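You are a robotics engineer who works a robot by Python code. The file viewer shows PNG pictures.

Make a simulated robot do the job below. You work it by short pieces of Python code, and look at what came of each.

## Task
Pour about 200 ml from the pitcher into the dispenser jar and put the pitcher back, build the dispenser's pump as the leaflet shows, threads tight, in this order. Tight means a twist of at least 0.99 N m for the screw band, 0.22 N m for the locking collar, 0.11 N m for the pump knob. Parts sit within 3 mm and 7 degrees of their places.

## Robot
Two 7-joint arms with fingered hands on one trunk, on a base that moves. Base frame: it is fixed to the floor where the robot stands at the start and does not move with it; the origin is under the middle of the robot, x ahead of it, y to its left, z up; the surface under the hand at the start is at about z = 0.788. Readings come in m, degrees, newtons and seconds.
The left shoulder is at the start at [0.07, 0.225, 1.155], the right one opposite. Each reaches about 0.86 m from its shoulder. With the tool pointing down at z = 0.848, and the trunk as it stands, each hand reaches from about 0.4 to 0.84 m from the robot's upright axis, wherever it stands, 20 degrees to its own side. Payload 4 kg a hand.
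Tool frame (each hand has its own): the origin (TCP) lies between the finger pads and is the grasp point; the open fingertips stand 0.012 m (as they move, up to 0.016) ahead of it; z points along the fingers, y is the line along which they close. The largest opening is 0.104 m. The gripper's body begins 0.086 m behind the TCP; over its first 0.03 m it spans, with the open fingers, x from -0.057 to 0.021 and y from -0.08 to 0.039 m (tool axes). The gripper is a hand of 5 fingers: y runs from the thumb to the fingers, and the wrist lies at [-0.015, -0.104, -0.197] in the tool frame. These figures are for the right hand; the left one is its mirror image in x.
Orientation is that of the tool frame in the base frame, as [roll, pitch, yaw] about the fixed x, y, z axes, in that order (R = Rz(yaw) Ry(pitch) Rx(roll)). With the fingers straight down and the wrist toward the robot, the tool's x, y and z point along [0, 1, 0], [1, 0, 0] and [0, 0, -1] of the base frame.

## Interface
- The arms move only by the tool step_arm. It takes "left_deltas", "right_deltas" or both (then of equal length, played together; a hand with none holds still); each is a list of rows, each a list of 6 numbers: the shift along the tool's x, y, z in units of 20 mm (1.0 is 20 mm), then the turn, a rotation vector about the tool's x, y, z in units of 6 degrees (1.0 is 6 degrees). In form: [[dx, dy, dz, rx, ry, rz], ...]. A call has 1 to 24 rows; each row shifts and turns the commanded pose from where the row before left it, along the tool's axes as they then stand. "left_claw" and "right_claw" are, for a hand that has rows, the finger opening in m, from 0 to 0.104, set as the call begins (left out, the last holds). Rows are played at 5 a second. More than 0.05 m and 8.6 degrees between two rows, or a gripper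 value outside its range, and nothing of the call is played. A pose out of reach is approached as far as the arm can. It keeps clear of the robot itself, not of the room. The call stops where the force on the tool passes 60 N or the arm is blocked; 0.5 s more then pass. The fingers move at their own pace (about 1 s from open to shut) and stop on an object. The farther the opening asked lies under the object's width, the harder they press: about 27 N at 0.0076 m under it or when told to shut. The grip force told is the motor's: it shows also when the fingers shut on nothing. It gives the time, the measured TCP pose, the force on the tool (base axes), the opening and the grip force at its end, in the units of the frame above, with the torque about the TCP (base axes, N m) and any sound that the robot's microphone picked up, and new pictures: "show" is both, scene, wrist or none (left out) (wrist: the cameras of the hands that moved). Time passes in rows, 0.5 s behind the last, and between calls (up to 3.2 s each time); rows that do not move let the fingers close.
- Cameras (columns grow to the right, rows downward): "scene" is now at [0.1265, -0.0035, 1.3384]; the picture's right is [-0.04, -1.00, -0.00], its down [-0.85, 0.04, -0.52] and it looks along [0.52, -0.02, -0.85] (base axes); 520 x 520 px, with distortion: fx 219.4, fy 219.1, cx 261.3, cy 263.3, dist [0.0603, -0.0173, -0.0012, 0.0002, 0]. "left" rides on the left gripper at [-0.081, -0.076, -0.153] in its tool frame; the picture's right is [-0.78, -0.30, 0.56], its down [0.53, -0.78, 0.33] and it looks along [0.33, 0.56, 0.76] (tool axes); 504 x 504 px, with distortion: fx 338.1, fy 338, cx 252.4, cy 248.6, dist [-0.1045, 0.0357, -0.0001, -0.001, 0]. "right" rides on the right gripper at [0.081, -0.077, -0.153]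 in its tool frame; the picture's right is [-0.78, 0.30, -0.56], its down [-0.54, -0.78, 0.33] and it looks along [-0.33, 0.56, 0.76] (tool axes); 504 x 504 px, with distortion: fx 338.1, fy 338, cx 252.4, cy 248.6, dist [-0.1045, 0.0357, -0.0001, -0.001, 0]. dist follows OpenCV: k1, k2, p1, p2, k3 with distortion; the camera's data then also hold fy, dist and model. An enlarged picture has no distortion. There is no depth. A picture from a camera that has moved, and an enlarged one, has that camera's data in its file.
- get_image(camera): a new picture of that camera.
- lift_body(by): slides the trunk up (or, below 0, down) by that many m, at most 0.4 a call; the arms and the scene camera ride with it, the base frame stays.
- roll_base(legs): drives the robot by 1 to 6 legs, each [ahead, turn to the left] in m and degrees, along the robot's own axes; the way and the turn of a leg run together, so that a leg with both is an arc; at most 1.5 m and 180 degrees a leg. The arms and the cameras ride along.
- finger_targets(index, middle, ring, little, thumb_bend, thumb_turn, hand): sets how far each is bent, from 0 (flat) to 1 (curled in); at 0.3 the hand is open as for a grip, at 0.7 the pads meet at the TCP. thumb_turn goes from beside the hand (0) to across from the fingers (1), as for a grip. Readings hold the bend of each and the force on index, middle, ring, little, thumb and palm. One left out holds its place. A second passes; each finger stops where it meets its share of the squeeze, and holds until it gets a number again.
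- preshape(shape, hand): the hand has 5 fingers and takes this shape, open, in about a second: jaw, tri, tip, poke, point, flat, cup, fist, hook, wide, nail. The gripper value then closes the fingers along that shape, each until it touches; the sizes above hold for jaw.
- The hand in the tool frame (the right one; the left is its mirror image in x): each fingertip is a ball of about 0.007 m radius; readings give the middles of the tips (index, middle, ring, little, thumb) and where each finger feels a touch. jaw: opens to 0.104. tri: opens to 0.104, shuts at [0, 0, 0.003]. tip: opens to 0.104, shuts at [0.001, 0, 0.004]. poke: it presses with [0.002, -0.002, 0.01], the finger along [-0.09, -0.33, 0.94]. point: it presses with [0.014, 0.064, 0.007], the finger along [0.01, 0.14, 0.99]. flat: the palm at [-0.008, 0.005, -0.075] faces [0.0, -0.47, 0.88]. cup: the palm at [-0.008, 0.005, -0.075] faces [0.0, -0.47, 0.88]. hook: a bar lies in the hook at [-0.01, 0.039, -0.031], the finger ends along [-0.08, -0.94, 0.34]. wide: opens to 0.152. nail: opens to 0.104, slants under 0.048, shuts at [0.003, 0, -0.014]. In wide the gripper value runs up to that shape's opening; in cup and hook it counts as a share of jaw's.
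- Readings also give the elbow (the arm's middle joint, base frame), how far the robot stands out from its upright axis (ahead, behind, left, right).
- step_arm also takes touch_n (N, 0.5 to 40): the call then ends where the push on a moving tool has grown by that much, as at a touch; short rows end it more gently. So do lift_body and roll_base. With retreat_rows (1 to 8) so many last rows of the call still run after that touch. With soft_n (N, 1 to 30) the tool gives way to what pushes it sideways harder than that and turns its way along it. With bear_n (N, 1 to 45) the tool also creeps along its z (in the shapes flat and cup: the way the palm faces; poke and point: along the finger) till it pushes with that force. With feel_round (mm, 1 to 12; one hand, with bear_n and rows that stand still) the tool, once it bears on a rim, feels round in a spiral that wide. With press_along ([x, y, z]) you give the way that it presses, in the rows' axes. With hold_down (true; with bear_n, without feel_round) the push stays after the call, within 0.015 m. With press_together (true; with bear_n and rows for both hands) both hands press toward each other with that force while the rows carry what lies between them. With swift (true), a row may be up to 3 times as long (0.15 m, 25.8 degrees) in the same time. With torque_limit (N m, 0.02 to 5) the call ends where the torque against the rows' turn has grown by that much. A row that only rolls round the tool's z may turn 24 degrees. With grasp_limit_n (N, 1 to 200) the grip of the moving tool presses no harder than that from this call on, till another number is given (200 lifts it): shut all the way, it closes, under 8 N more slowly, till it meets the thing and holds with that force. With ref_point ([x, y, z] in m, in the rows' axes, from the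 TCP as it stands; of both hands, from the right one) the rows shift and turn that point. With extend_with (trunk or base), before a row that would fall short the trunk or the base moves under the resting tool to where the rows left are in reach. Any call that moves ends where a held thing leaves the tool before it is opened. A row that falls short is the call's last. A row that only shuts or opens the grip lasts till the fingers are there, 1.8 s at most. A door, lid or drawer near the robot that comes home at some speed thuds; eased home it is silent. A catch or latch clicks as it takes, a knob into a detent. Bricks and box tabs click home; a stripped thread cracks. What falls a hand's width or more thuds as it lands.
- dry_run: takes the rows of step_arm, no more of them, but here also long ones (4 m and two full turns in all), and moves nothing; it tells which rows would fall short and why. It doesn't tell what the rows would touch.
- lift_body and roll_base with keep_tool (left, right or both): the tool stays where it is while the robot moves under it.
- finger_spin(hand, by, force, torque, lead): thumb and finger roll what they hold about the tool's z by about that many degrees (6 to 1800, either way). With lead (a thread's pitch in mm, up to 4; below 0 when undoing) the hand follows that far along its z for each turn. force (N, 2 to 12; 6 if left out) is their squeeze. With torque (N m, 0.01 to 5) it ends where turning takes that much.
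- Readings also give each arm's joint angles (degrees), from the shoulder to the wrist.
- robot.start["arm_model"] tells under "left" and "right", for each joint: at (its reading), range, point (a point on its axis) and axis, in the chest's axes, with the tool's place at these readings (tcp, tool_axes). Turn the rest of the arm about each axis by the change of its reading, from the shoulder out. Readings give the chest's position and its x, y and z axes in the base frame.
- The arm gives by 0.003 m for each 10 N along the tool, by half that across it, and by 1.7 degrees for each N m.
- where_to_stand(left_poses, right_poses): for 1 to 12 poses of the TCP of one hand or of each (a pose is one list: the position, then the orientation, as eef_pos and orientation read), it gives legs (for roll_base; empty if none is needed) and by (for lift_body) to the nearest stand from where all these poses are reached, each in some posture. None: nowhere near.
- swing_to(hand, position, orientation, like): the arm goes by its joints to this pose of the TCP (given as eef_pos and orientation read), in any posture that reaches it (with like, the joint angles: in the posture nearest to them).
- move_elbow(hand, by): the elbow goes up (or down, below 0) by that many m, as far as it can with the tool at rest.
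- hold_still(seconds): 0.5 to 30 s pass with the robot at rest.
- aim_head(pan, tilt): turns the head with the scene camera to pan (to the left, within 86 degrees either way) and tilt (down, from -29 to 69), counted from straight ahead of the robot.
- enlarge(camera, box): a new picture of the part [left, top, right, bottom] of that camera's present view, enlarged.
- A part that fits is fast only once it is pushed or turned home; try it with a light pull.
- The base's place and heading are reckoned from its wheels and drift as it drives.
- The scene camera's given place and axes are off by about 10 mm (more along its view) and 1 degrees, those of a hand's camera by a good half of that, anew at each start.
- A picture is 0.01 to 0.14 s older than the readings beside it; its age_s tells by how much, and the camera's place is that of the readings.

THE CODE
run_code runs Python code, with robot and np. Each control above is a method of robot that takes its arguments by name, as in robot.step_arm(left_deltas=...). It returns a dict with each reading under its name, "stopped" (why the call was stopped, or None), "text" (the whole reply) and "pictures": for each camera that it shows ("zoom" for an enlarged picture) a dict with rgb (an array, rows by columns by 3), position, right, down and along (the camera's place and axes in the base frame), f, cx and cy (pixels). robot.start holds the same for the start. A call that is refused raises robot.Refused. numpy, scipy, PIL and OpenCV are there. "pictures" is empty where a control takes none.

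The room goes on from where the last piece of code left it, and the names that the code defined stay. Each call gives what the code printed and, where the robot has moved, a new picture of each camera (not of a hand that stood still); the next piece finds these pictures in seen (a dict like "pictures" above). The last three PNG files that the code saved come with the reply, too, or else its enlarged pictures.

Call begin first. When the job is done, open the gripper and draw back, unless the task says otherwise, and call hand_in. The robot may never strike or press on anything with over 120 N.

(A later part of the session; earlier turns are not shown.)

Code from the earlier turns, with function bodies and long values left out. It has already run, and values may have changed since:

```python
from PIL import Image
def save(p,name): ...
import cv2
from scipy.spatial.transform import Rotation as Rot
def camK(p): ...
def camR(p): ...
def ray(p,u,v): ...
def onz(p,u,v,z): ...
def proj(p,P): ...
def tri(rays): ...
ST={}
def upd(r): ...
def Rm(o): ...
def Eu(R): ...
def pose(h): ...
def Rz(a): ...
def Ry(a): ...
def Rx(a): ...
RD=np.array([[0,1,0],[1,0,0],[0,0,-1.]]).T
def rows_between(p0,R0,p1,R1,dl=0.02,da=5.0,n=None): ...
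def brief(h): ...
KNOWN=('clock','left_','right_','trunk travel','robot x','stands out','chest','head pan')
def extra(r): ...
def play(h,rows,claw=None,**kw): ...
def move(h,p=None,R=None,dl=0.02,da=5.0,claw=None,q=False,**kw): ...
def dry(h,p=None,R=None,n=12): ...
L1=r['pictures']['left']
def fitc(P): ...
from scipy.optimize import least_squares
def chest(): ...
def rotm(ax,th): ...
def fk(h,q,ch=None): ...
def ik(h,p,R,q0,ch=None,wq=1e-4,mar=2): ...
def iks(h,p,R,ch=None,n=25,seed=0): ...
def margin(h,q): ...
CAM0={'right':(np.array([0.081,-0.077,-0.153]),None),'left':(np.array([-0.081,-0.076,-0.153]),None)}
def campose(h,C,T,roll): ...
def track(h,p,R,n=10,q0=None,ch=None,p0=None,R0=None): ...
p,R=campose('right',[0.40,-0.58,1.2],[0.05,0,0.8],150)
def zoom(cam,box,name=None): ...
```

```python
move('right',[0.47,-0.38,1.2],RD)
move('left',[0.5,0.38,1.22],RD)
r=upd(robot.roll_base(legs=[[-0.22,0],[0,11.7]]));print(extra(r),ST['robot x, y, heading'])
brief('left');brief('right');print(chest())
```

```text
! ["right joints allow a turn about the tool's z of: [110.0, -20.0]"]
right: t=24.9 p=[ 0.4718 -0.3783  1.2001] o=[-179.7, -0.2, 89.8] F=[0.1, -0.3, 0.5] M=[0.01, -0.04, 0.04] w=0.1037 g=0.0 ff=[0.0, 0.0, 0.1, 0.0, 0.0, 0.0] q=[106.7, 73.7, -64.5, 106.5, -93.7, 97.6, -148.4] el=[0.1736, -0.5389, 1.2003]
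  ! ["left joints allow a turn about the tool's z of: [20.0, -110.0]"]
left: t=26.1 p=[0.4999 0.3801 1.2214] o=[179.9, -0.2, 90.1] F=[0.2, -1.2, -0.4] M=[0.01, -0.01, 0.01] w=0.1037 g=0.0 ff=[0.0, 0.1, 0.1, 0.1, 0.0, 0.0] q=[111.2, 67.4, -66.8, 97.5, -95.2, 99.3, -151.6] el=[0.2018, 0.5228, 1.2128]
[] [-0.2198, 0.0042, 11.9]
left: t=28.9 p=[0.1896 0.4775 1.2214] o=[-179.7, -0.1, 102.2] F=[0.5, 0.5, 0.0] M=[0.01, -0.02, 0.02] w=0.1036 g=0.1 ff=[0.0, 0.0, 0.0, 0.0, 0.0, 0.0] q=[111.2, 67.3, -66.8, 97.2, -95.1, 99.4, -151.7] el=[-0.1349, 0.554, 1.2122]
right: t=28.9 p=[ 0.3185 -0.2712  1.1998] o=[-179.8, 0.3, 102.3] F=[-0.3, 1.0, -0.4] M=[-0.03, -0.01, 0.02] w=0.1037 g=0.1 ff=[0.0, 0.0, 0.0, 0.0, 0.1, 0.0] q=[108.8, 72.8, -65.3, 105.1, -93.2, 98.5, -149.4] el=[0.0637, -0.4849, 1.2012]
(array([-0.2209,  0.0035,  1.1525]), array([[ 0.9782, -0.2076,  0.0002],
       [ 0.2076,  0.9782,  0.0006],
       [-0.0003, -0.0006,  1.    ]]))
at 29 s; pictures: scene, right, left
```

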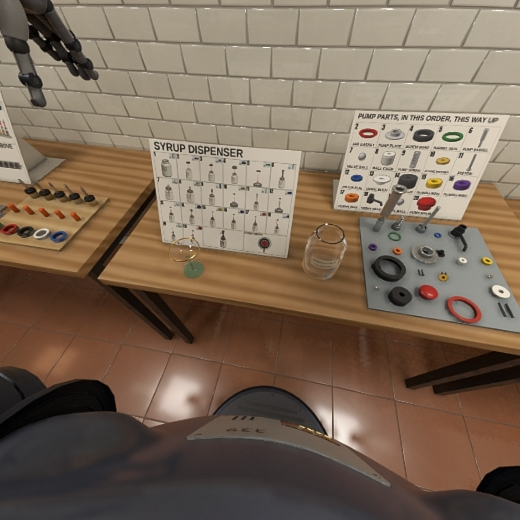

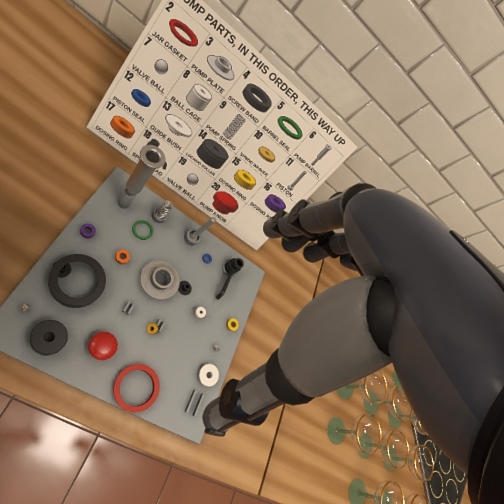

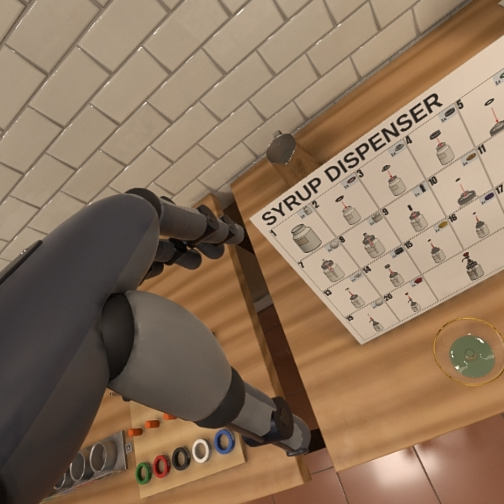

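```python
ANG=11.8
nA=np.array([np.cos(np.radians(ANG)),np.sin(np.radians(ANG)),0]);nB=np.array([-nA[1],nA[0],0]);ez=np.array([0,0,1.])
def AB(a,b,z): return a*nA+b*nB+z*ez
def toAB(p): p=np.array(p);return np.array([p@nA,p@nB,p[2]])
RD0=Rz(ANG)@RD
def plan_views(h,T,n,seed,box,dist=(0.33,0.55)):
    rs=np.random.RandomState(seed);out=[]
    p0,R0=pose(h);q0=np.array(ST[h+'_joint angles'])
    for it in range(4000):
        R=Rz(rs.uniform(-55,55))@RD0@Rx(rs.uniform(-50,15))@Ry(rs.uniform(-35,35))
        Rc=R@CAM0[h][1]
        uv=np.array([rs.uniform(-0.38,-0.15)*(1 if h=='right' else -1),rs.uniform(-0.35,0.05),1]);w=Rc@uv/np.linalg.norm(uv)
        if w@nA<0.55: continue
        C=T-w*rs.uniform(*dist);p=C-R@CAM0[h][0];ab=toAB(p)
        if not all(box[i][0]<=ab[i]<=box[i][1] for i in range(3)): continue
        if out and min(np.degrees(Rot.from_matrix(R.T@o[1]).magnitude()) for o in out)<16: continue
        q,e=track(h,p,R,3,q0,None,p0,R0)
        if e>1e-3 or margin(h,q)<8: continue
        out.append((p,R))
        if len(out)>=n: break
    o=[];cur=(p0,R0)
    while out:
        i=np.argmin([Rot.from_matrix(cur[1].T@x[1]).magnitude() for x in out]);cur=out.pop(i);o.append(cur)
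    return o
VR=plan_views('right',AB(0.62,-0.31,0.92),12,1,[(0.15,0.45),(-0.55,-0.1),(1.03,1.25)])
for p,R in VR: print(toAB(p),Eu(R).round())
VL=plan_views('left',AB(0.37,0.25,0.95),12,2,[(0.0,0.22),(0.05,0.55),(1.05,1.25)],dist=(0.36,0.55))
for p,R in VL: print(toAB(p),Eu(R).round())
```

```text
[ 0.4069 -0.3637  1.0891] [-179.    3.   96.]
[ 0.4304 -0.2954  1.1249] [170.  18.  89.]
[ 0.2953 -0.3113  1.0842] [161.   2.  96.]
[ 0.3957 -0.3259  1.1505] [179. -16.  85.]
[ 0.3246 -0.3483  1.1351] [-170.  -27.   73.]
[ 0.3306 -0.2931  1.0534] [169. -33.  73.]
[ 0.4259 -0.3029  1.0417] [169. -17.  73.]
[ 0.3368 -0.2065  1.0845] [170.  -3.  64.]
[ 0.3657 -0.2488  1.1025] [-180.  -16.   51.]
[ 0.3986 -0.3913  1.097 ] [162. -26.  91.]
[ 0.357  -0.3828  1.0475] [144. -23. 101.]
[ 0.3255 -0.2912  1.0776] [150.  21. 108.]
[0.1909 0.3401 1.1229] [-175.   -7.  105.]
[0.2167 0.3737 1.0651] [-175.    4.   93.]
[0.1775 0.314  1.2339] [170.  -2.  90.]
[0.0959 0.3621 1.1916] [178. -15.  77.]
[0.201  0.3073 1.1284] [177. -20.  96.]
[0.1643 0.2183 1.1923] [-169.  -31.   80.]
[0.1602 0.2714 1.2232] [-177.  -31.   57.]
[0.1186 0.4452 1.0636] [143. -23.  63.]
[0.1647 0.4307 1.0638] [137.  11.  76.]
[0.1974 0.344  1.0679] [168.  21.  94.]
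[0.1604 0.4258 1.0695] [-174.   29.  104.]
[0.1662 0.3613 1.087 ] [-172.   19.  123.]
at 29 s; pictures: none, as the robot has not moved
```

```python
def snap(h):
    r=robot.get_image(camera=h);P=r['pictures'][h]
    return dict(P=P,p=pose(h)[0],R=pose(h)[1],q=np.array(ST[h+'_joint angles']),ch=chest())
def hold(s=0.5):
    r=upd(robot.hold_still(seconds=s));return r
CAL={'right':[],'left':[]}
for h,V in(('right',VR),('left',VL)):
    for p,R in V:
        r=move(h,p,R,dl=0.03,da=6,q=True);hold(0.5)
        s=snap(h);s['cmd']=(p,R)
        s['Z']=zoom(h,[0,0,330,330] if h=='right' else [174,0,504,330])
        CAL[h].append(s)
        pf,Rf,_=fk(h,s['q'])
        print(h,'err',(s['p']-p)*1000,np.degrees(Rot.from_matrix(s['R']@R.T).as_rotvec()).round(2),'cam',(s['R'].T@(s['P']['position']-s['p'])*1000).round(1),np.degrees(Rot.from_matrix(s['R'].T@camR(s['P'])@CAM0[h][1].T).as_rotvec()).round(2),'ch',s['ch'][0])
def sheet(ims,name,cols=4,sz=252):
    ims=[cv2.resize(np.asarray(i).astype(np.uint8),(sz,sz),interpolation=cv2.INTER_AREA) for i in ims]
    while len(ims)%cols: ims.append(np.zeros_like(ims[0]))
    Image.fromarray(np.vstack([np.hstack(ims[i:i+cols]) for i in range(0,len(ims),cols)])).save(name)
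sheet([s['P']['rgb'] for s in CAL['right']],'a.png');sheet([s['P']['rgb'] for s in CAL['left']],'b.png')
```

```text
! ["right joints allow a turn about the tool's z of: [120.0, -10.0]"]
right err [ 2.6612 -0.5099 -0.0102] [0.1  0.12 0.1 ] cam [  81.4  -77.7 -153.2] [-0.12  0.05 -0.23] ch [-0.2211  0.0017  1.1533]
  ! ["right joints allow a turn about the tool's z of: [120.0, -30.0]"]
right err [-0.7846  0.1635  0.7603] [-0.14  0.15 -0.37] cam [  81.2  -77.9 -152.3] [-0.14  0.07 -0.09] ch [-0.2202  0.002   1.1551]
  ! ["right joints allow a turn about the tool's z of: [320.0, -30.0]"]
right err [-0.7264 -1.8228 -0.8565] [ 0.24 -0.14  0.19] cam [  81.1  -75.9 -153. ] [-0.11 -0.03 -0.06] ch [-0.2202  0.0019  1.1551]
  ! ["right joints allow a turn about the tool's z of: [110.0, -30.0]"]
right err [0.1467 2.0363 0.0647] [-0.14 -0.33  0.01] cam [  79.9  -76.6 -152.6] [ 0.01  0.03 -0.11] ch [-0.2205  0.0017  1.149 ]
  ! ["right joints allow a turn about the tool's z of: [110.0, -30.0]"]
right err [ 0.8704  0.3861 -0.4955] [ 0.12 -0.02  0.11] cam [  80.7  -78.2 -153.1] [-0.03 -0.    0.02] ch [-0.2207  0.0016  1.149 ]
  ! ["right joints allow a turn about the tool's z of: [300.0, -40.0]"]
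right err [-0.4595  0.3127 -1.6703] [-0.07  0.43 -0.24] cam [  80.7  -76.3 -154.6] [0.06 0.11 0.01] ch [-0.2205  0.0018  1.149 ]
  ! ["right joints allow a turn about the tool's z of: [160.0, -40.0]"]
right err [ 0.434  -0.5506  0.8798] [-0.14 -0.11  0.07] cam [  81.3  -76.7 -152.7] [-0.1  -0.05 -0.05] ch [-0.2204  0.0015  1.1542]
  ! ["right joints allow a turn about the tool's z of: [280.0, -70.0]"]
right err [-1.3219 -0.4589  1.2488] [ 0.05 -0.03  0.09] cam [  83.1  -75.5 -152.8] [ 0.01 -0.06  0.  ] ch [-0.2214  0.0007  1.1561]
  ! ["right joints allow a turn about the tool's z of: [280.0, -70.0]"]
right err [ 1.2645 -0.7128  1.1602] [-0.14  0.03 -0.2 ] cam [  80.8  -74.8 -151.8] [ 0.18  0.08 -0.1 ] ch [-0.2207  0.0024  1.1552]
  ! ["right joints allow a turn about the tool's z of: [150.0, -10.0]"]
right err [ 0.338   1.669  -3.0128] [0.27 0.14 0.26] cam [  81.9  -77.7 -155.1] [-0.05  0.03 -0.04] ch [-0.2206  0.0024  1.1552]
  ! ["right joints allow a turn about the tool's z of: [330.0, 0.0]"]
right err [-0.1129 -0.7218  1.3022] [-0.05 -0.3  -0.24] cam [  80.8  -76.9 -153.4] [-0.07  0.06 -0.18] ch [-0.2208  0.0025  1.1552]
  ! ["right joints allow a turn about the tool's z of: [70.0, -20.0]"]
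right err [-0.6187 -0.8855  0.9446] [-0.39  0.14  0.39] cam [  81.9  -76.  -153.1] [-0.29 -0.14  0.11] ch [-0.2204  0.0019  1.1539]
  ! ["left joints allow a turn about the tool's z of: [40.0, -140.0]"]
left err [ 0.0522  1.4522 -0.3853] [-0.05 -0.08  0.1 ] cam [ -82.4  -76.4 -152.5] [ 0.16 -0.01  0.04] ch [-0.2205  0.0018  1.1539]
  ! ["left joints allow a turn about the tool's z of: [20.0, -330.0]"]
left err [ 0.6286 -1.7393 -1.4031] [ 0.16  0.03 -0.04] cam [ -81.8  -76.9 -153.2] [ 0.17 -0.04  0.  ] ch [-0.2205  0.0017  1.1539]
  ! ["left joints allow a turn about the tool's z of: [30.0, -160.0]"]
left err [0.3631 1.2331 0.7746] [ 0.11  0.18 -0.09] cam [ -82.   -77.8 -152.6] [ 0.05 -0.    0.07] ch [-0.2212  0.002   1.154 ]
  ! ["left joints allow a turn about the tool's z of: [10.0, -30.0]"]
left err [-2.0668  1.02   -0.9721] [-0.44 -0.06 -0.29] cam [ -81.3  -75.6 -152.8] [ 0.14  0.06 -0.11] ch [-0.2213  0.002   1.154 ]
  ! ["left joints allow a turn about the tool's z of: [40.0, -310.0]"]
left err [ 1.2951 -1.2875  0.5494] [ 0.32 -0.25  0.17] cam [ -80.7  -77.6 -152.8] [ 0.12 -0.    0.  ] ch [-0.2197  0.0013  1.1564]
  ! ["left joints allow a turn about the tool's z of: [40.0, -130.0]"]
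left err [-0.4031  0.4469  0.83  ] [-0.16  0.29  0.18] cam [ -82.1  -77.  -152.4] [ 0.05  0.09 -0.03] ch [-0.2202  0.0013  1.1526]
  ! ["left joints allow a turn about the tool's z of: [10.0, -340.0]"]
left err [-0.2711  2.2133  0.5249] [-0.06 -0.19  0.13] cam [ -81.6  -75.  -153.7] [0.06 0.06 0.03] ch [-0.2202  0.0014  1.1534]
  ! ['left hand out of reach, approached as far as the arm can: row 3 (row 3: joint 7 at its end (1 is at the shoulder); short by 0.023 m and 4.0 degrees)', "left joints allow a turn about the tool's z of: [0.0, -10.0]"]
left err [  56.3673 -116.4289  115.8756] [18.06 19.64  8.85] cam [ -81.7  -75.8 -152.7] [0.16 0.08 0.07] ch [-0.22    0.0012  1.1534]
  ! ['left hand out of reach, approached as far as the arm can: row 2 (row 2: joint 4, 7 at its end (1 is at the shoulder); short by 0.016 m and 5.0 degrees)', "left joints allow a turn about the tool's z of: [0.0, 0.0]"]
left err [  5.8684 -98.7381 101.7786] [43.25 15.34 -8.52] cam [ -81.8  -76.2 -151.9] [0.1  0.14 0.08] ch [-0.2202  0.0015  1.1512]
  ! ["left joints allow a turn about the tool's z of: [20.0, -330.0]"]
left err [-0.0269  1.2709 -2.6699] [-0.16  0.24  0.19] cam [ -82.5  -75.3 -153. ] [-0.    0.04 -0.01] ch [-0.2194  0.0018  1.1552]
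  ! ["left joints allow a turn about the tool's z of: [20.0, -360.0]"]
left err [ 0.9425 -0.9261  1.3481] [-0.01  0.03  0.09] cam [ -81.8  -76.2 -152.6] [0.09 0.08 0.11] ch [-0.2196  0.0019  1.1548]
  ! ["left joints allow a turn about the tool's z of: [50.0, -330.0]"]
left err [-2.3232 -0.1779  0.3365] [-0.19 -0.11 -0.01] cam [ -81.3  -74.7 -153.5] [0.17 0.1  0.1 ] ch [-0.2195  0.0019  1.1548]
at 80 s; pictures: scene, right, left, a.png, b.png
```

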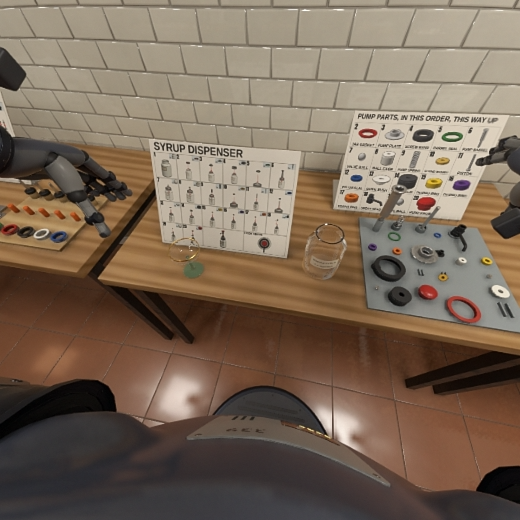

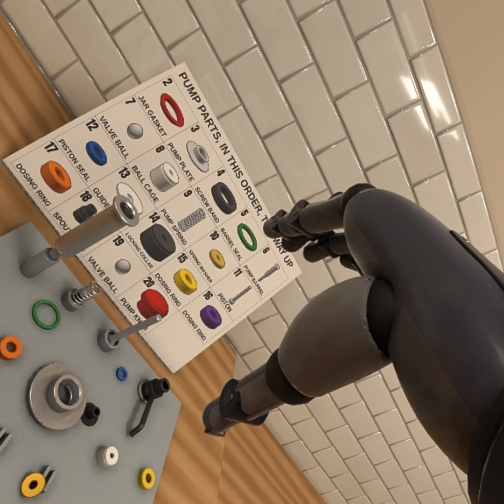

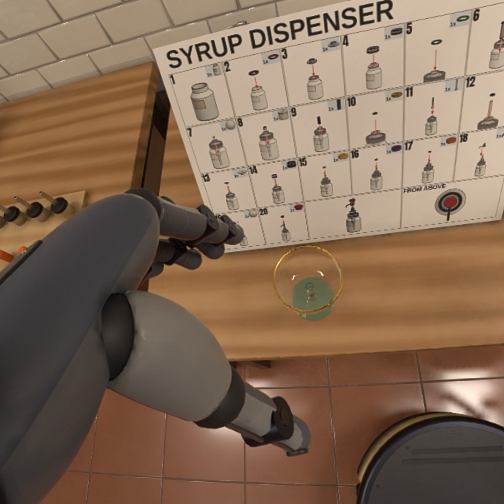

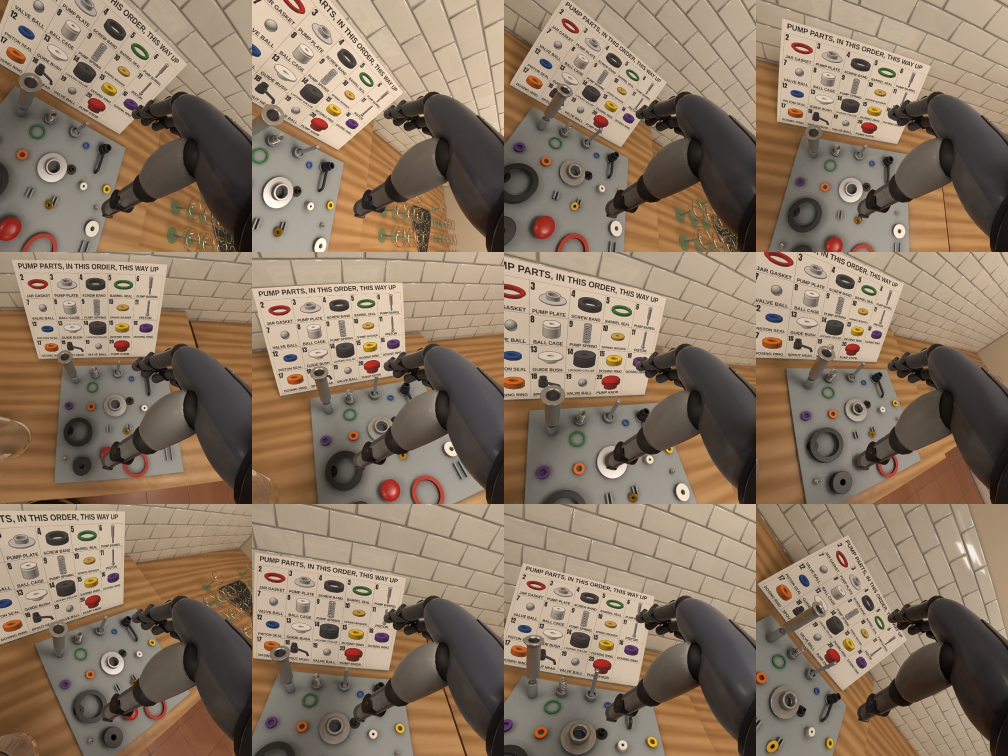

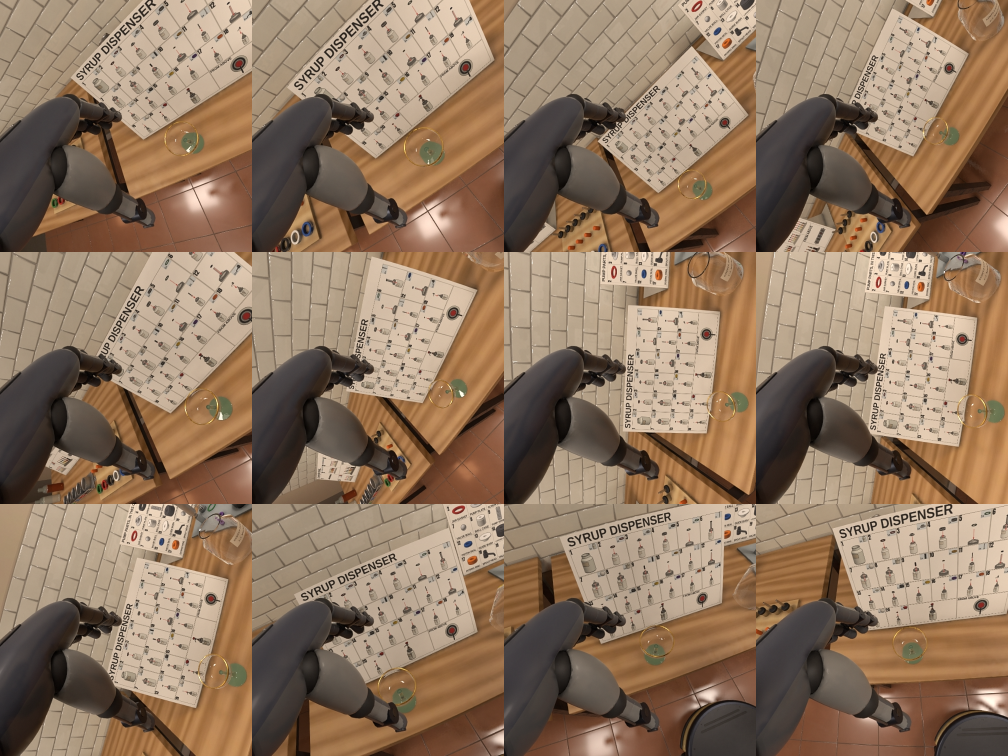

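```python
def rectify(P,O,e1,e2,w,hh,res):
    xs=np.arange(0,w,res);ys=np.arange(0,hh,res);X,Y=np.meshgrid(xs,ys)
    pts=O+X.reshape(-1,1)*e1+Y.reshape(-1,1)*e2
    uv=projf(P,pts).reshape(len(ys),len(xs),2).astype(np.float32)
    return cv2.remap(np.asarray(P['rgb']).astype(np.uint8),uv[...,0],uv[...,1],cv2.INTER_CUBIC),uv
def projf(P,pts,C=None,Rc=None):
    K,d=camK(P);C=np.array(P['position']) if C is None else C;Rc=camR(P) if Rc is None else Rc
    X=(np.atleast_2d(pts)-C)@Rc;x=X[:,0]/X[:,2];y=X[:,1]/X[:,2];r2=np.minimum(x*x+y*y,4)
    k=1+d[0]*r2+d[1]*r2*r2+d[4]*r2**3
    xd=x*k+2*d[2]*x*y+d[3]*(r2+2*x*x);yd=y*k+d[2]*(r2+2*y*y)+2*d[3]*x*y
    return np.c_[K[0,0]*xd+K[0,2],K[1,1]*yd+K[1,2]]
tl=np.radians(17);edown=-(np.sin(tl)*nA+np.cos(tl)*ez)
PL={'right':(AB(0.583,-0.08,0.788)-edown*0.33,-nB,edown,0.46,0.33),'left':(AB(0.329,0.48,0.788)-edown*0.33,-nB,edown,0.46,0.33)}
RES=0.0006
def match_plane(Ps,pl,ref):
    sift=cv2.SIFT_create();ims=[rectify(P,*pl,RES) for P in Ps]
    g=[cv2.cvtColor(i[0],cv2.COLOR_RGB2GRAY) for i in ims]
    kp=[sift.detectAndCompute(x,None) for x in g]
    cor=cv2.goodFeaturesToTrack(g[ref],260,0.03,14,blockSize=9)[:,0,:].round().astype(int)
    obs=[];W=14
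    for i in range(len(Ps)):
        m=cv2.BFMatcher().knnMatch(kp[ref][1],kp[i][1],k=2);m=[a for a,b in m if a.distance<0.75*b.distance]
        if len(m)<12: print(i,'few');continue
        H,inl=cv2.findHomography(np.float32([kp[ref][0][a.queryIdx].pt for a in m]),np.float32([kp[i][0][a.trainIdx].pt for a in m]),cv2.RANSAC,2.0)
        wi=cv2.warpPerspective(g[i],H,g[ref].shape[::-1],flags=cv2.INTER_CUBIC|cv2.WARP_INVERSE_MAP)
        n=0
        for j,(x,y) in enumerate(cor):
            if min(x,y)<W+5 or x>g[ref].shape[1]-W-6 or y>g[ref].shape[0]-W-6: continue
            c=cv2.matchTemplate(wi[y-W-3:y+W+4,x-W-3:x+W+4],g[ref][y-W:y+W+1,x-W:x+W+1],cv2.TM_CCOEFF_NORMED)
            _,mx,_,(cx,cy)=cv2.minMaxLoc(c)
            if mx<0.88 or not(0<cx<6 and 0<cy<6): continue
            dx=cx-3+0.5*(c[cy,cx-1]-c[cy,cx+1])/(c[cy,cx-1]-2*mx+c[cy,cx+1]);dy=cy-3+0.5*(c[cy-1,cx]-c[cy+1,cx])/(c[cy-1,cx]-2*mx+c[cy+1,cx])
            v=H@np.array([x+dx,y+dy,1]);v=v[:2]/v[2]
            uv=projf(Ps[i],pl[0]+v[0]*RES*pl[1]+v[1]*RES*pl[2])[0]
            obs.append((i,j,uv[0],uv[1]));n+=1
        print(i,inl.sum(),n,end=' | ')
    return np.array(obs),cor,ims
OB={}
for h,ref in(('right',4),('left',10)):
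    Ps=[s['P'] for s in CAL[h]]
    OB[h]=match_plane(Ps,PL[h],ref);print()
    Image.fromarray(OB[h][2][ref][0]).save('a.png' if h=='right' else 'b.png')
def solve_he(h,Ps,obs,cor,pl,mode='cam',extra_intr=False):
    I=obs[:,0].astype(int);J=obs[:,1].astype(int)
    def unpack(x):
        Rp=Rot.from_rotvec(x[6:9]).as_matrix()
        Hh=np.array([[1+x[12],x[13],0],[0,1+x[14],0],[x[15],x[16],1]])
        c=np.c_[cor*RES-[0.23,0.16],np.ones(len(cor))]@Hh.T;c=c[:,:2]/c[:,2:]
        ctr=pl[0]+0.23*pl[1]+0.16*pl[2]
        return ctr+x[9:12]+c[:,:1]*(Rp@pl[1])+c[:,1:]*(Rp@pl[2])
    def f(x):
        X=unpack(x);out=np.zeros((len(obs),2));dR=Rot.from_rotvec(x[3:6]).as_matrix()
        for i in set(I):
            P=Ps[i];k=I==i
            if mode=='cam': C=np.array(P['position']);Rc=Rot.from_matrix(camR(P)).as_matrix()
            else: s=CAL[h][i];C=s['p']+s['R']@CAM0[h][0];Rc=s['R']@CAM0[h][1]
            out[k]=projf(P,X[J[k]],C+Rc@x[:3],Rc@dR)-obs[k,2:]
        return out.ravel()
    s=least_squares(f,np.zeros(17),loss='soft_l1',f_scale=0.3,x_scale=0.01)
    e=s.fun.reshape(-1,2)
    print(h,mode,'dC',s.x[:3]*1000,'dR',np.degrees(s.x[3:6]),'rms',np.sqrt(np.median((e**2).sum(1))))
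    print([np.median(e[I==i],0).round(2).tolist() for i in sorted(set(I))])
    return s.x,unpack(s.x)
HE={}
for h in('right','left'):
    Ps=[s['P'] for s in CAL[h]]
    HE[h]=solve_he(h,Ps,OB[h][0],OB[h][1],PL[h]);solve_he(h,Ps,OB[h][0],OB[h][1],PL[h],'tcp')
```

```text
0 377 182 | 1 353 191 | 2 418 210 | 3 476 204 | 4 2469 255 | 5 444 203 | 6 400 183 | 7 305 168 | 8 358 175 | 9 483 214 | 10 395 200 | 11 367 200 | 
0 367 180 | 1 381 163 | 2 318 189 | 3 302 167 | 4 286 166 | 5 230 170 | 6 284 185 | 7 283 184 | 8 361 182 | 9 364 170 | 10 2288 254 | 11 411 173 | 
right cam dC [-5.3918  0.248  -0.5337] dR [-0.2609  0.1563  0.0439] rms 0.5013925137838604
[[0.04, 0.19], [0.04, -0.68], [0.21, -0.63], [-0.23, 0.13], [-0.14, -0.45], [-0.52, 0.01], [-0.33, -0.35], [1.87, 0.44], [0.25, 0.29], [0.35, 0.23], [0.2, -0.0], [-0.75, 0.4]]
right tcp dC [-6.3005 -0.8686 -3.3263] dR [-0.4076  0.6157 -0.1226] rms 0.5057950457847912
[[-0.07, 0.48], [-0.42, -0.31], [0.28, -0.48], [-0.03, 0.51], [0.16, 0.26], [-0.45, -0.14], [0.1, -0.24], [0.55, -0.14], [-0.8, 0.44], [0.51, -0.34], [0.14, 0.09], [-0.13, 0.15]]
left cam dC [-4.6348 -0.9779  2.7999] dR [0.2225 0.6547 0.3714] rms 0.5338123235802218
[[-0.75, 0.22], [-0.08, -0.14], [-0.77, 0.1], [0.17, -0.68], [-0.62, -0.28], [-0.31, -0.5], [0.5, 0.05], [0.41, 0.22], [0.1, 0.19], [0.14, -0.13], [0.02, -0.01], [1.41, 0.49]]
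left tcp dC [-3.4195  1.2979  2.7932] dR [0.3145 0.39   0.4812] rms 0.4009081023374392
[[0.1, 0.06], [-0.01, 0.02], [0.26, 0.17], [-0.21, -0.13], [-0.71, 0.51], [-0.24, -0.46], [-0.16, -1.04], [0.63, 0.12], [0.28, 0.25], [-0.24, -1.49], [0.01, 0.05], [0.38, 0.05]]
at 80 s; pictures: a.png, b.png
```

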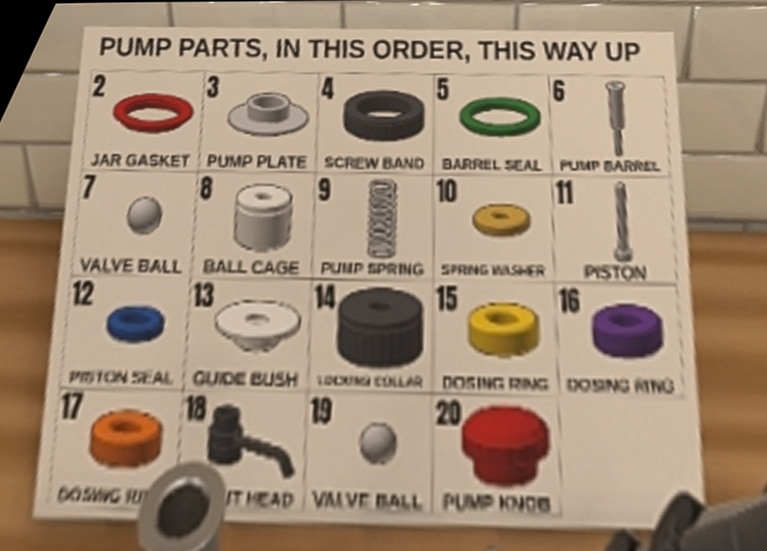

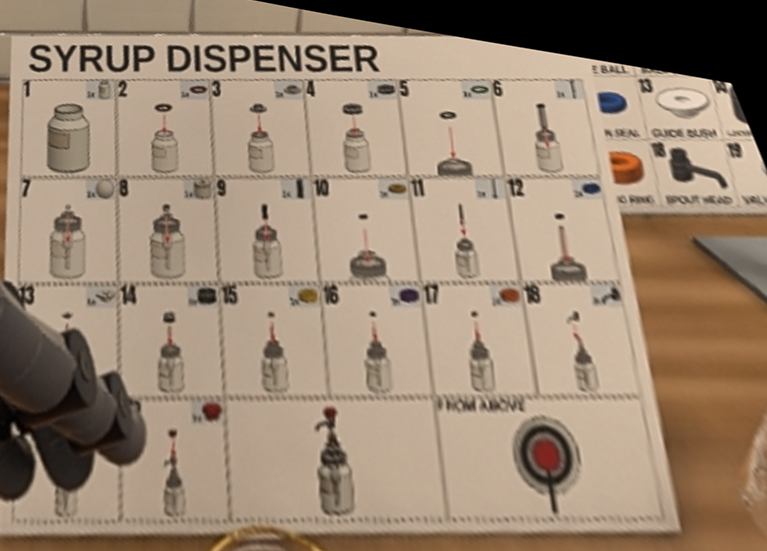

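```python
CMD={h:pose(h) for h in('left','right')}
def accum(h,rows,ref=None):
    p,R=CMD[h]
    for r in rows:
        Rn=R@Rot.from_rotvec(np.radians(np.array(r[3:])*6)).as_matrix()
        p=p+R@np.array(r[:3])*0.02
        if ref is not None: p=p+R@ref-Rn@ref
        R=Rn
    CMD[h]=(p,R)
def extra(r):
    return [l for l in r['text'].split('\n') if l.strip() and not l.startswith(KNOWN) and 'joints allow a turn' not in l]
def cmove(h,p=None,R=None,dl=0.02,da=5.0,claw=None,q=True,n=None,**kw):
    p0,R0=CMD[h]
    p=p0 if p is None else np.array(p,float); R=R0 if R is None else R
    r=play(h,rows_between(p0,R0,p,R,dl,da,n),claw,**kw)
    if r['stopped'] or any('reach' in e for e in extra(r)): CMD[h]=pose(h)
    else: CMD[h]=(p,R)
    if not q: brief(h)
    return r
rs=np.random.RandomState(5)
TEST=[]
base=(AB(0.38,-0.3,1.06),Rz(-15)@RD0@Rx(-15)@Ry(-15))
for i in range(14):
    d=rs.uniform(-1,1,3)*(0.0 if i==0 else 0.001 if i<6 else 0.02)
    cmove('right',base[0]+d,base[1],dl=0.03,da=6);hold(0.5)
    s=snap('right');s['cmd']=CMD['right'];TEST.append(s)
for yaw,rx,ry in [(-50,-10,0),(-65,-20,-10),(-40,-45,-10),(-20,-55,0),(0,-45,20),(-30,-30,30),(-50,-20,25),(-20,5,10),(-25,10,-25),(-30,-20,-40)]:
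    R=Rz(yaw)@RD0@Rx(rx)@Ry(ry);Rc=R@CAM0['right'][1];w=Rc@np.array([-0.25,-0.15,1]);w/=np.linalg.norm(w)
    T=AB(0.62,-0.31,0.93);ok=False
    for dist in(0.33,0.38,0.43,0.5):
        p=T-w*dist-R@CAM0['right'][0];ab=toAB(p)
        if 0.15<ab[0]<0.5 and -0.6<ab[1]<-0.08 and 1.03<ab[2]<1.3: ok=True;break
    print(yaw,rx,ry,ab,ok)
    if ok:
        cmove('right',p,R,dl=0.03,da=6);hold(0.5);s=snap('right');s['cmd']=CMD['right'];TEST.append(s)
for s in TEST:
    p,R=s['cmd'];pc=s['P']['position']-s['R']@np.array([0.0812,-0.0767,-0.1531])
    print(((s['p']-p)*1000).round(1),((pc-p)*1000).round(1),((fk('right',s['q'],s['ch'])[0]-p)*1000).round(1),np.degrees(Rot.from_matrix(s['R']@R.T).as_rotvec()).round(2))
```

```text
-50 -10 0 [ 0.4665 -0.2212  1.0601] True
-65 -20 -10 [ 0.4912 -0.0536  1.1029] False
-40 -45 -10 [ 0.3595 -0.1024  0.9655] False
-20 -55 0 [ 0.2919 -0.2476  0.904 ] False
0 -45 20 [ 0.3146 -0.4476  0.9378] False
-30 -30 30 [ 0.2912 -0.321   0.993 ] False
-50 -20 25 [ 0.3273 -0.2044  1.0541] True
-20 5 10 [ 0.4945 -0.3523  1.0429] True
-25 10 -25 [ 0.4972 -0.1873  1.2165] True
  ! ['right hand out of reach, approached as far as the arm can: row 7 (row 7: the arm is stretched; short by 0.014 m and 2.0 degrees)']
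-30 -20 -40 [ 0.4849 -0.169   1.0312] True
[0.2 0.1 0.7] [ 0.2  0.2 -0.1] [-0.5  1.1  0.7] [-0.12  0.02 -0.33]
[-0.1  0.2  0.5] [-0.1 -0.9  0.5] [-0.7  0.9 -0.3] [-0.12  0.02 -0.33]
[0.2 0.1 1.1] [ 0.2 -0.9  1.1] [-0.5  0.8  0.3] [-0.12  0.02 -0.33]
[-0.1 -0.1  0. ] [-1.   0.9  2. ] [-0.7  1.2 -0.1] [-0.12  0.02 -0.33]
[-1.4  0.5  0.1] [-0.1  1.6  1. ] [-0.5  2.  -0.5] [ 0.07 -0.1  -0.21]
[-1.2  0.8  1.3] [-0.6  0.9  1.8] [-0.9  0.5  0.8] [-0.02  0.01 -0.33]
[-1.8  0.9  1.1] [-1.1 -0.2  1.2] [-1.   0.7  0.6] [ 0.09  0.09 -0.16]
[0.  1.1 2.1] [-0.2 -0.4  1.3] [-0.9  1.2  0.1] [-0.12  0.02 -0.33]
[-0.3 -0.1  0.3] [-0.8  0.   0.2] [-0.2  0.9  0.1] [-0.03 -0.09 -0.31]
[0.6 0.7 0.3] [-0.2  1.   1.7] [-0.   1.   0.3] [-0.03 -0.09 -0.31]
[-1.8  0.5 -0.4] [-0.6  0.4  0.2] [-0.8  1.7 -0.4] [-0.02  0.01 -0.33]
[-0.7  0.4  0.3] [-0.9 -1.2  0.8] [-1.1  0.1 -0. ] [-0.02  0.01 -0.33]
[-1.5  0.9  1.7] [-1.8  0.6  1.1] [-1.4  1.4 -0.4] [-0.01  0.1  -0.36]
[-0.8  0.1 -0.3] [-0.2 -1.4  0.4] [-0.9  0.3 -0.7] [ 0.08 -0.01 -0.33]
[-0.5  0.4  1.9] [0.5 2.2 2.2] [-0.2  1.8  1.7] [ 0.34  0.11 -0.2 ]
[0.  2.6 2.1] [0.1 1.2 1.5] [-0.2  2.5  2.3] [ 0.12 -0.19 -0.01]
[ 0.3  0.4 -0.1] [-1.6  1.   0.5] [-0.4  1.5  1. ] [ 0.35  0.07 -0.1 ]
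[ 0.   0.1 -0.1] [-1.4 -1.  -1. ] [-0.2  0.3 -0.4] [ 0.1  -0.02 -0.2 ]
[-1.5 -1.1 -1.2] [-0.2 -0.9 -0.8] [-1.5 -0.5 -1. ] [-0.24  0.08  0.37]
at 109 s; pictures: scene, right
```

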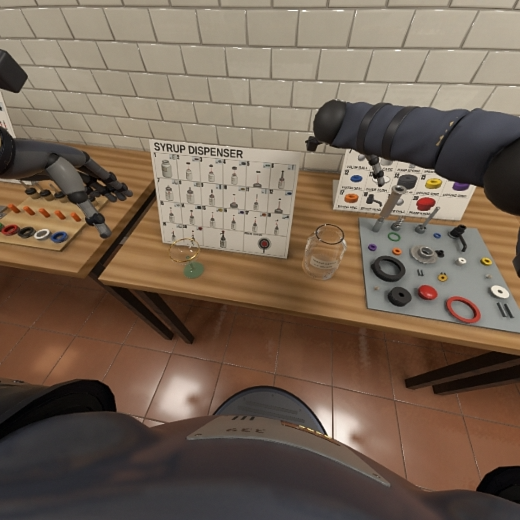

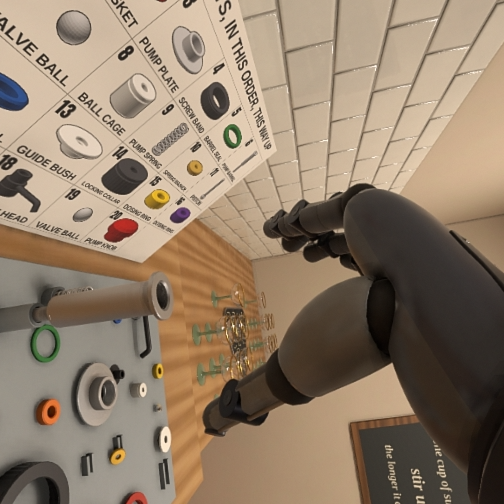

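```python
cmove('right',AB(0.33,-0.3,1.15),Rz(-10)@RD0,dl=0.03,da=5)
ALL={'right':CAL['right']+TEST,'left':CAL['left']}
MN={}
for h in ALL:
    c=np.mean([s['R'].T@(s['P']['position']-s['p']) for s in ALL[h]],0)
    Rn=Rot.from_matrix([s['R'].T@camR(s['P']) for s in ALL[h]]).mean().as_matrix()
    MN[h]=(c,Rn);print(h,c,Rn.T)
def tcp_est(h,s):
    Rc=Rot.from_matrix(camR(s['P'])).as_matrix()@MN[h][1].T
    R=Rot.from_matrix([Rc,s['R']]).mean().as_matrix()
    return 0.5*(s['p']+np.array(s['P']['position'])-R@MN[h][0]),R
OB['right']=match_plane([s['P'] for s in ALL['right']],PL['right'],4)
from scipy.sparse import lil_matrix
def fullba(h):
    S=ALL[h];obs,cor,_=OB[h];pl=PL[h];I=obs[:,0].astype(int);J=obs[:,1].astype(int);N=len(S)
    T0=[tcp_est(h,s) for s in S]
    def struct(x):
        Rp=Rot.from_rotvec(x[6:9]).as_matrix()
        Hh=np.array([[1+x[12],x[13],0],[0,1+x[14],0],[x[15],x[16],1]])
        c=np.c_[cor*RES-[0.23,0.16],np.ones(len(cor))]@Hh.T;c=c[:,:2]/c[:,2:]
        return pl[0]+0.23*pl[1]+0.16*pl[2]+x[9:12]+c[:,:1]*(Rp@pl[1])+c[:,1:]*(Rp@pl[2])
    def f(x):
        X=struct(x);out=np.zeros((len(obs),2));Rm_=MN[h][1]@Rot.from_rotvec(x[3:6]).as_matrix();cm=MN[h][0]+x[:3];pr=[]
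        for i in range(N):
            d=x[17+6*i:23+6*i];p=T0[i][0]+d[:3];R=Rot.from_rotvec(d[3:]).as_matrix()@T0[i][1];k=I==i
            if k.any(): out[k]=projf(S[i]['P'],X[J[k]],p+R@cm,R@Rm_)-obs[k,2:]
            pr+=list(d[:3]/0.00045)+list(d[3:]/np.radians(0.06))
        e=out.ravel()/0.25
        return np.r_[e/np.sqrt(1+(e/2)**2)**0.5,pr]
    s=least_squares(f,np.zeros(17+6*N),x_scale=0.001,max_nfev=30)
    cov=np.linalg.inv(s.jac.T@s.jac)
    print(h,'dC tool mm',s.x[:3]*1000,'+-',np.sqrt(np.diag(cov))[:3]*1000,'dR',np.degrees(s.x[3:6]),'+-',np.degrees(np.sqrt(np.diag(cov))[3:6]),'px',np.median(abs(s.fun[:2*len(obs)]))*0.25)
    D=s.x[17:].reshape(-1,6);print('pose noise',D[:,:3].std(0)*1000,np.degrees(D[:,3:].std(0)))
    return (MN[h][0]+s.x[:3],MN[h][1]@Rot.from_rotvec(s.x[3:6]).as_matrix()),[(T0[i][0]+D[i,:3],Rot.from_rotvec(D[i,3:]).as_matrix()@T0[i][1]) for i in range(N)],struct(s.x)
MT={};TRUE={};STRUCT={}
for h in ALL: MT[h],TRUE[h],STRUCT[h]=fullba(h)
for s,(p,R) in list(zip(ALL['right'],TRUE['right']))[12:]:
    print(((p-s['cmd'][0])*1000).round(2),np.degrees(Rot.from_matrix(R@s['cmd'][1].T).as_rotvec()).round(2))
```

```text
right [ 0.081  -0.0767 -0.1532] [[-0.7761  0.2966 -0.5565]
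 [-0.5351 -0.7766  0.3324]
 [-0.3336  0.5558  0.7615]]
left [-0.0818 -0.0762 -0.1528] [[-0.776  -0.2964  0.5567]
 [ 0.5352 -0.7766  0.3325]
 [ 0.3338  0.556   0.7612]]
0 377 182 | 1 353 191 | 2 418 210 | 3 476 204 | 4 2469 255 | 5 444 203 | 6 400 183 | 7 305 168 | 8 358 175 | 9 483 214 | 10 395 200 | 11 367 200 | 12 317 164 | 13 333 165 | 14 312 167 | 15 315 166 | 16 340 166 | 17 331 167 | 18 307 167 | 19 326 157 | 20 303 151 | 21 339 170 | 22 339 162 | 23 312 151 | 24 353 166 | 25 344 159 | 26 257 164 | 27 345 182 | 28 289 152 | 29 247 169 | 30 122 148 | right dC tool mm [ 3.5697 -2.9653 -2.3221] +- [0.3527 0.5089 0.547 ] dR [-0.2413  0.1161 -0.241 ] +- [0.0354 0.041  0.0439] px 0.04046331431604208
pose noise [0.3368 0.4022 0.3145] [0.0425 0.0374 0.0421]
left dC tool mm [0.9091 3.1765 1.3766] +- [0.4783 0.6192 0.8347] dR [0.2511 0.3019 0.4406] +- [0.0526 0.0566 0.0905] px 0.029493309740627867
pose noise [0.3424 0.4107 0.3613] [0.017  0.0382 0.0419]
[-0.3   0.44  0.53] [-0.01  0.01 -0.31]
[-0.33  0.63  0.2 ] [ 0.    0.01 -0.28]
[-0.06  0.56  0.85] [ 0.01  0.   -0.29]
[-0.65  0.76  0.91] [-0.    0.01 -0.32]
[-0.17  0.98  0.41] [ 0.01 -0.01 -0.27]
[-0.53  0.33  1.56] [-0.    0.02 -0.32]
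[-0.8  -0.01  0.99] [ 0.02  0.01 -0.25]
[-0.57  0.48  1.05] [-0.02  0.09 -0.34]
[-0.34  0.22  0.32] [ 0.02 -0.01 -0.29]
[-0.09  0.9   0.73] [-0.01  0.01 -0.29]
[-1.01  0.72  0.28] [ 0.01 -0.02 -0.29]
[-0.88  0.1   0.5 ] [ 0.    0.03 -0.28]
[-1.07  0.98  0.72] [-0.    0.06 -0.29]
[-0.67 -0.3   0.46] [ 0.02  0.01 -0.27]
[-0.04  1.35  1.73] [ 0.29  0.14 -0.2 ]
[0.12 1.83 1.88] [ 0.08 -0.15  0.  ]
[-0.54  0.77 -0.22] [ 0.37  0.1  -0.14]
[-0.65 -0.61 -0.69] [ 0.07 -0.05 -0.13]
[-1.12 -1.3  -0.83] [-0.31  0.03  0.29]
at 112 s; pictures: scene, right
```

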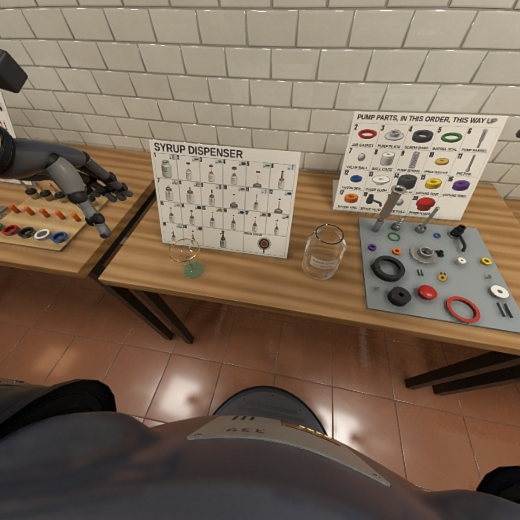

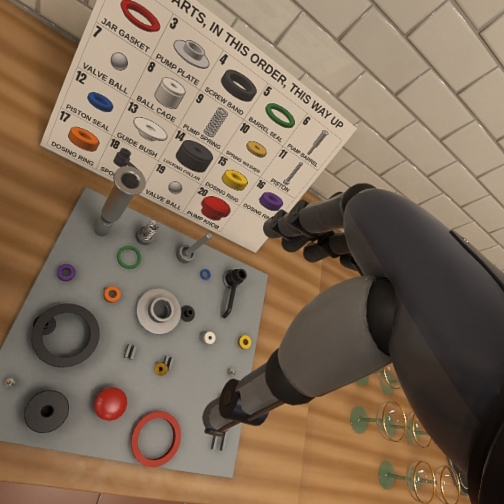

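```python
def fixpic(h,P,s=None):
    s=dict(P=P,p=pose(h)[0],R=pose(h)[1]) if s is None else dict(s,P=P)
    p,R=tcp_est(h,s);Rc=R@MT[h][1]
    Q=dict(P);Q.update(position=p+R@MT[h][0],right=Rc[:,0],down=Rc[:,1],along=Rc[:,2],tp=p,tR=R,h=h);return Q
def pic(h,box=None,name=None):
    P=robot.get_image(camera=h)['pictures'][h] if box is None else zoom(h,box)
    Q=fixpic(h,P) if h!='scene' else P
    if name: save(Q,name)
    return Q
def box_at(h,X,size):
    p,R=pose(h);P=dict(robot.start['pictures'][h]);Rc=R@MT[h][1]
    u,v=projf(P,X,p+R@MT[h][0],Rc)[0]
    u=np.clip(u,size/2,504-size/2);v=np.clip(v,size/2,504-size/2)
    return [u-size/2,v-size/2,u+size/2,v+size/2]
def look(h,X,size=84,name=None): return pic(h,box_at(h,X,size),name)
def draw(P,name,pts=(),circs=(),scale=2,col=(255,0,0),lines=()):
    im=cv2.resize(np.asarray(P['rgb']).astype(np.uint8),None,fx=scale,fy=scale,interpolation=cv2.INTER_CUBIC)
    def S(uv): return np.round(((uv+0.5)*scale-0.5)*16).astype(np.int32)
    for X in pts:
        u=S(projf(P,X)[0]);cv2.circle(im,tuple(int(a) for a in u),40,col,-1,cv2.LINE_AA,4)
    t=np.linspace(0,2*np.pi,73)
    for c in circs:
        Rr=c[2] if len(c)>2 and c[2] is not None else np.eye(3);cc=c[3] if len(c)>3 else (0,255,0)
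        X=np.array(c[0])+c[1]*(np.cos(t)[:,None]*Rr[:,0]+np.sin(t)[:,None]*Rr[:,1])
        cv2.polylines(im,[S(projf(P,X))],False,cc,1,cv2.LINE_AA,4)
    for l in lines: cv2.polylines(im,[S(projf(P,np.array(l)))],False,(0,255,255),1,cv2.LINE_AA,4)
    if name: Image.fromarray(im).save(name)
    return im
def tips(h,P=None):
    p,R=(P['tp'],P['tR']) if P is not None and P.get('h')==h else pose(h)
    return p+np.array(ST[h+'_fingertips'])@R.T
p,R=campose('left',AB(0.12,0.2,1.05),AB(0.36,0.22,0.85),0)
R=Rz(10)@RD0@Rx(-15)@Ry(15);p=AB(0.2,0.3,1.04)
print(toAB(p+R@MT['left'][0]))
cmove('left',p,R,q=False)
Z1=look('left',AB(0.345,0.125,0.84),130,'a.png');Z2=look('left',AB(0.345,0.255,0.84),110,'b.png')
P=pic('right',[170,170,450,450])
draw(P,'c.png',pts=tips('right',P),circs=[(t,0.007,camR(P)) for t in tips('right',P)]);
```

```text
[0.1189 0.1666 1.1422]
  ! ['left hand out of reach, approached as far as the arm can: row 5 (row 5: joint 4 at its end (1 is at the shoulder); short by 0.005 m and 2.0 degrees)']
left: t=113.0 p=[0.1145 0.3624 1.0644] o=[175.7, 2.3, 117.3] F=[0.5, -0.2, 0.3] M=[-0.02, 0.01, -0.01] w=0.1036 g=0.0 ff=[0.0, 0.1, 0.1, 0.0, 0.0, 0.0] q=[-7.3, 112.1, 26.0, 143.9, -104.1, 72.1, -95.6] el=[-0.228, 0.5378, 1.2845]
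at 113 s; pictures: scene, left, a.png, b.png, c.png
```

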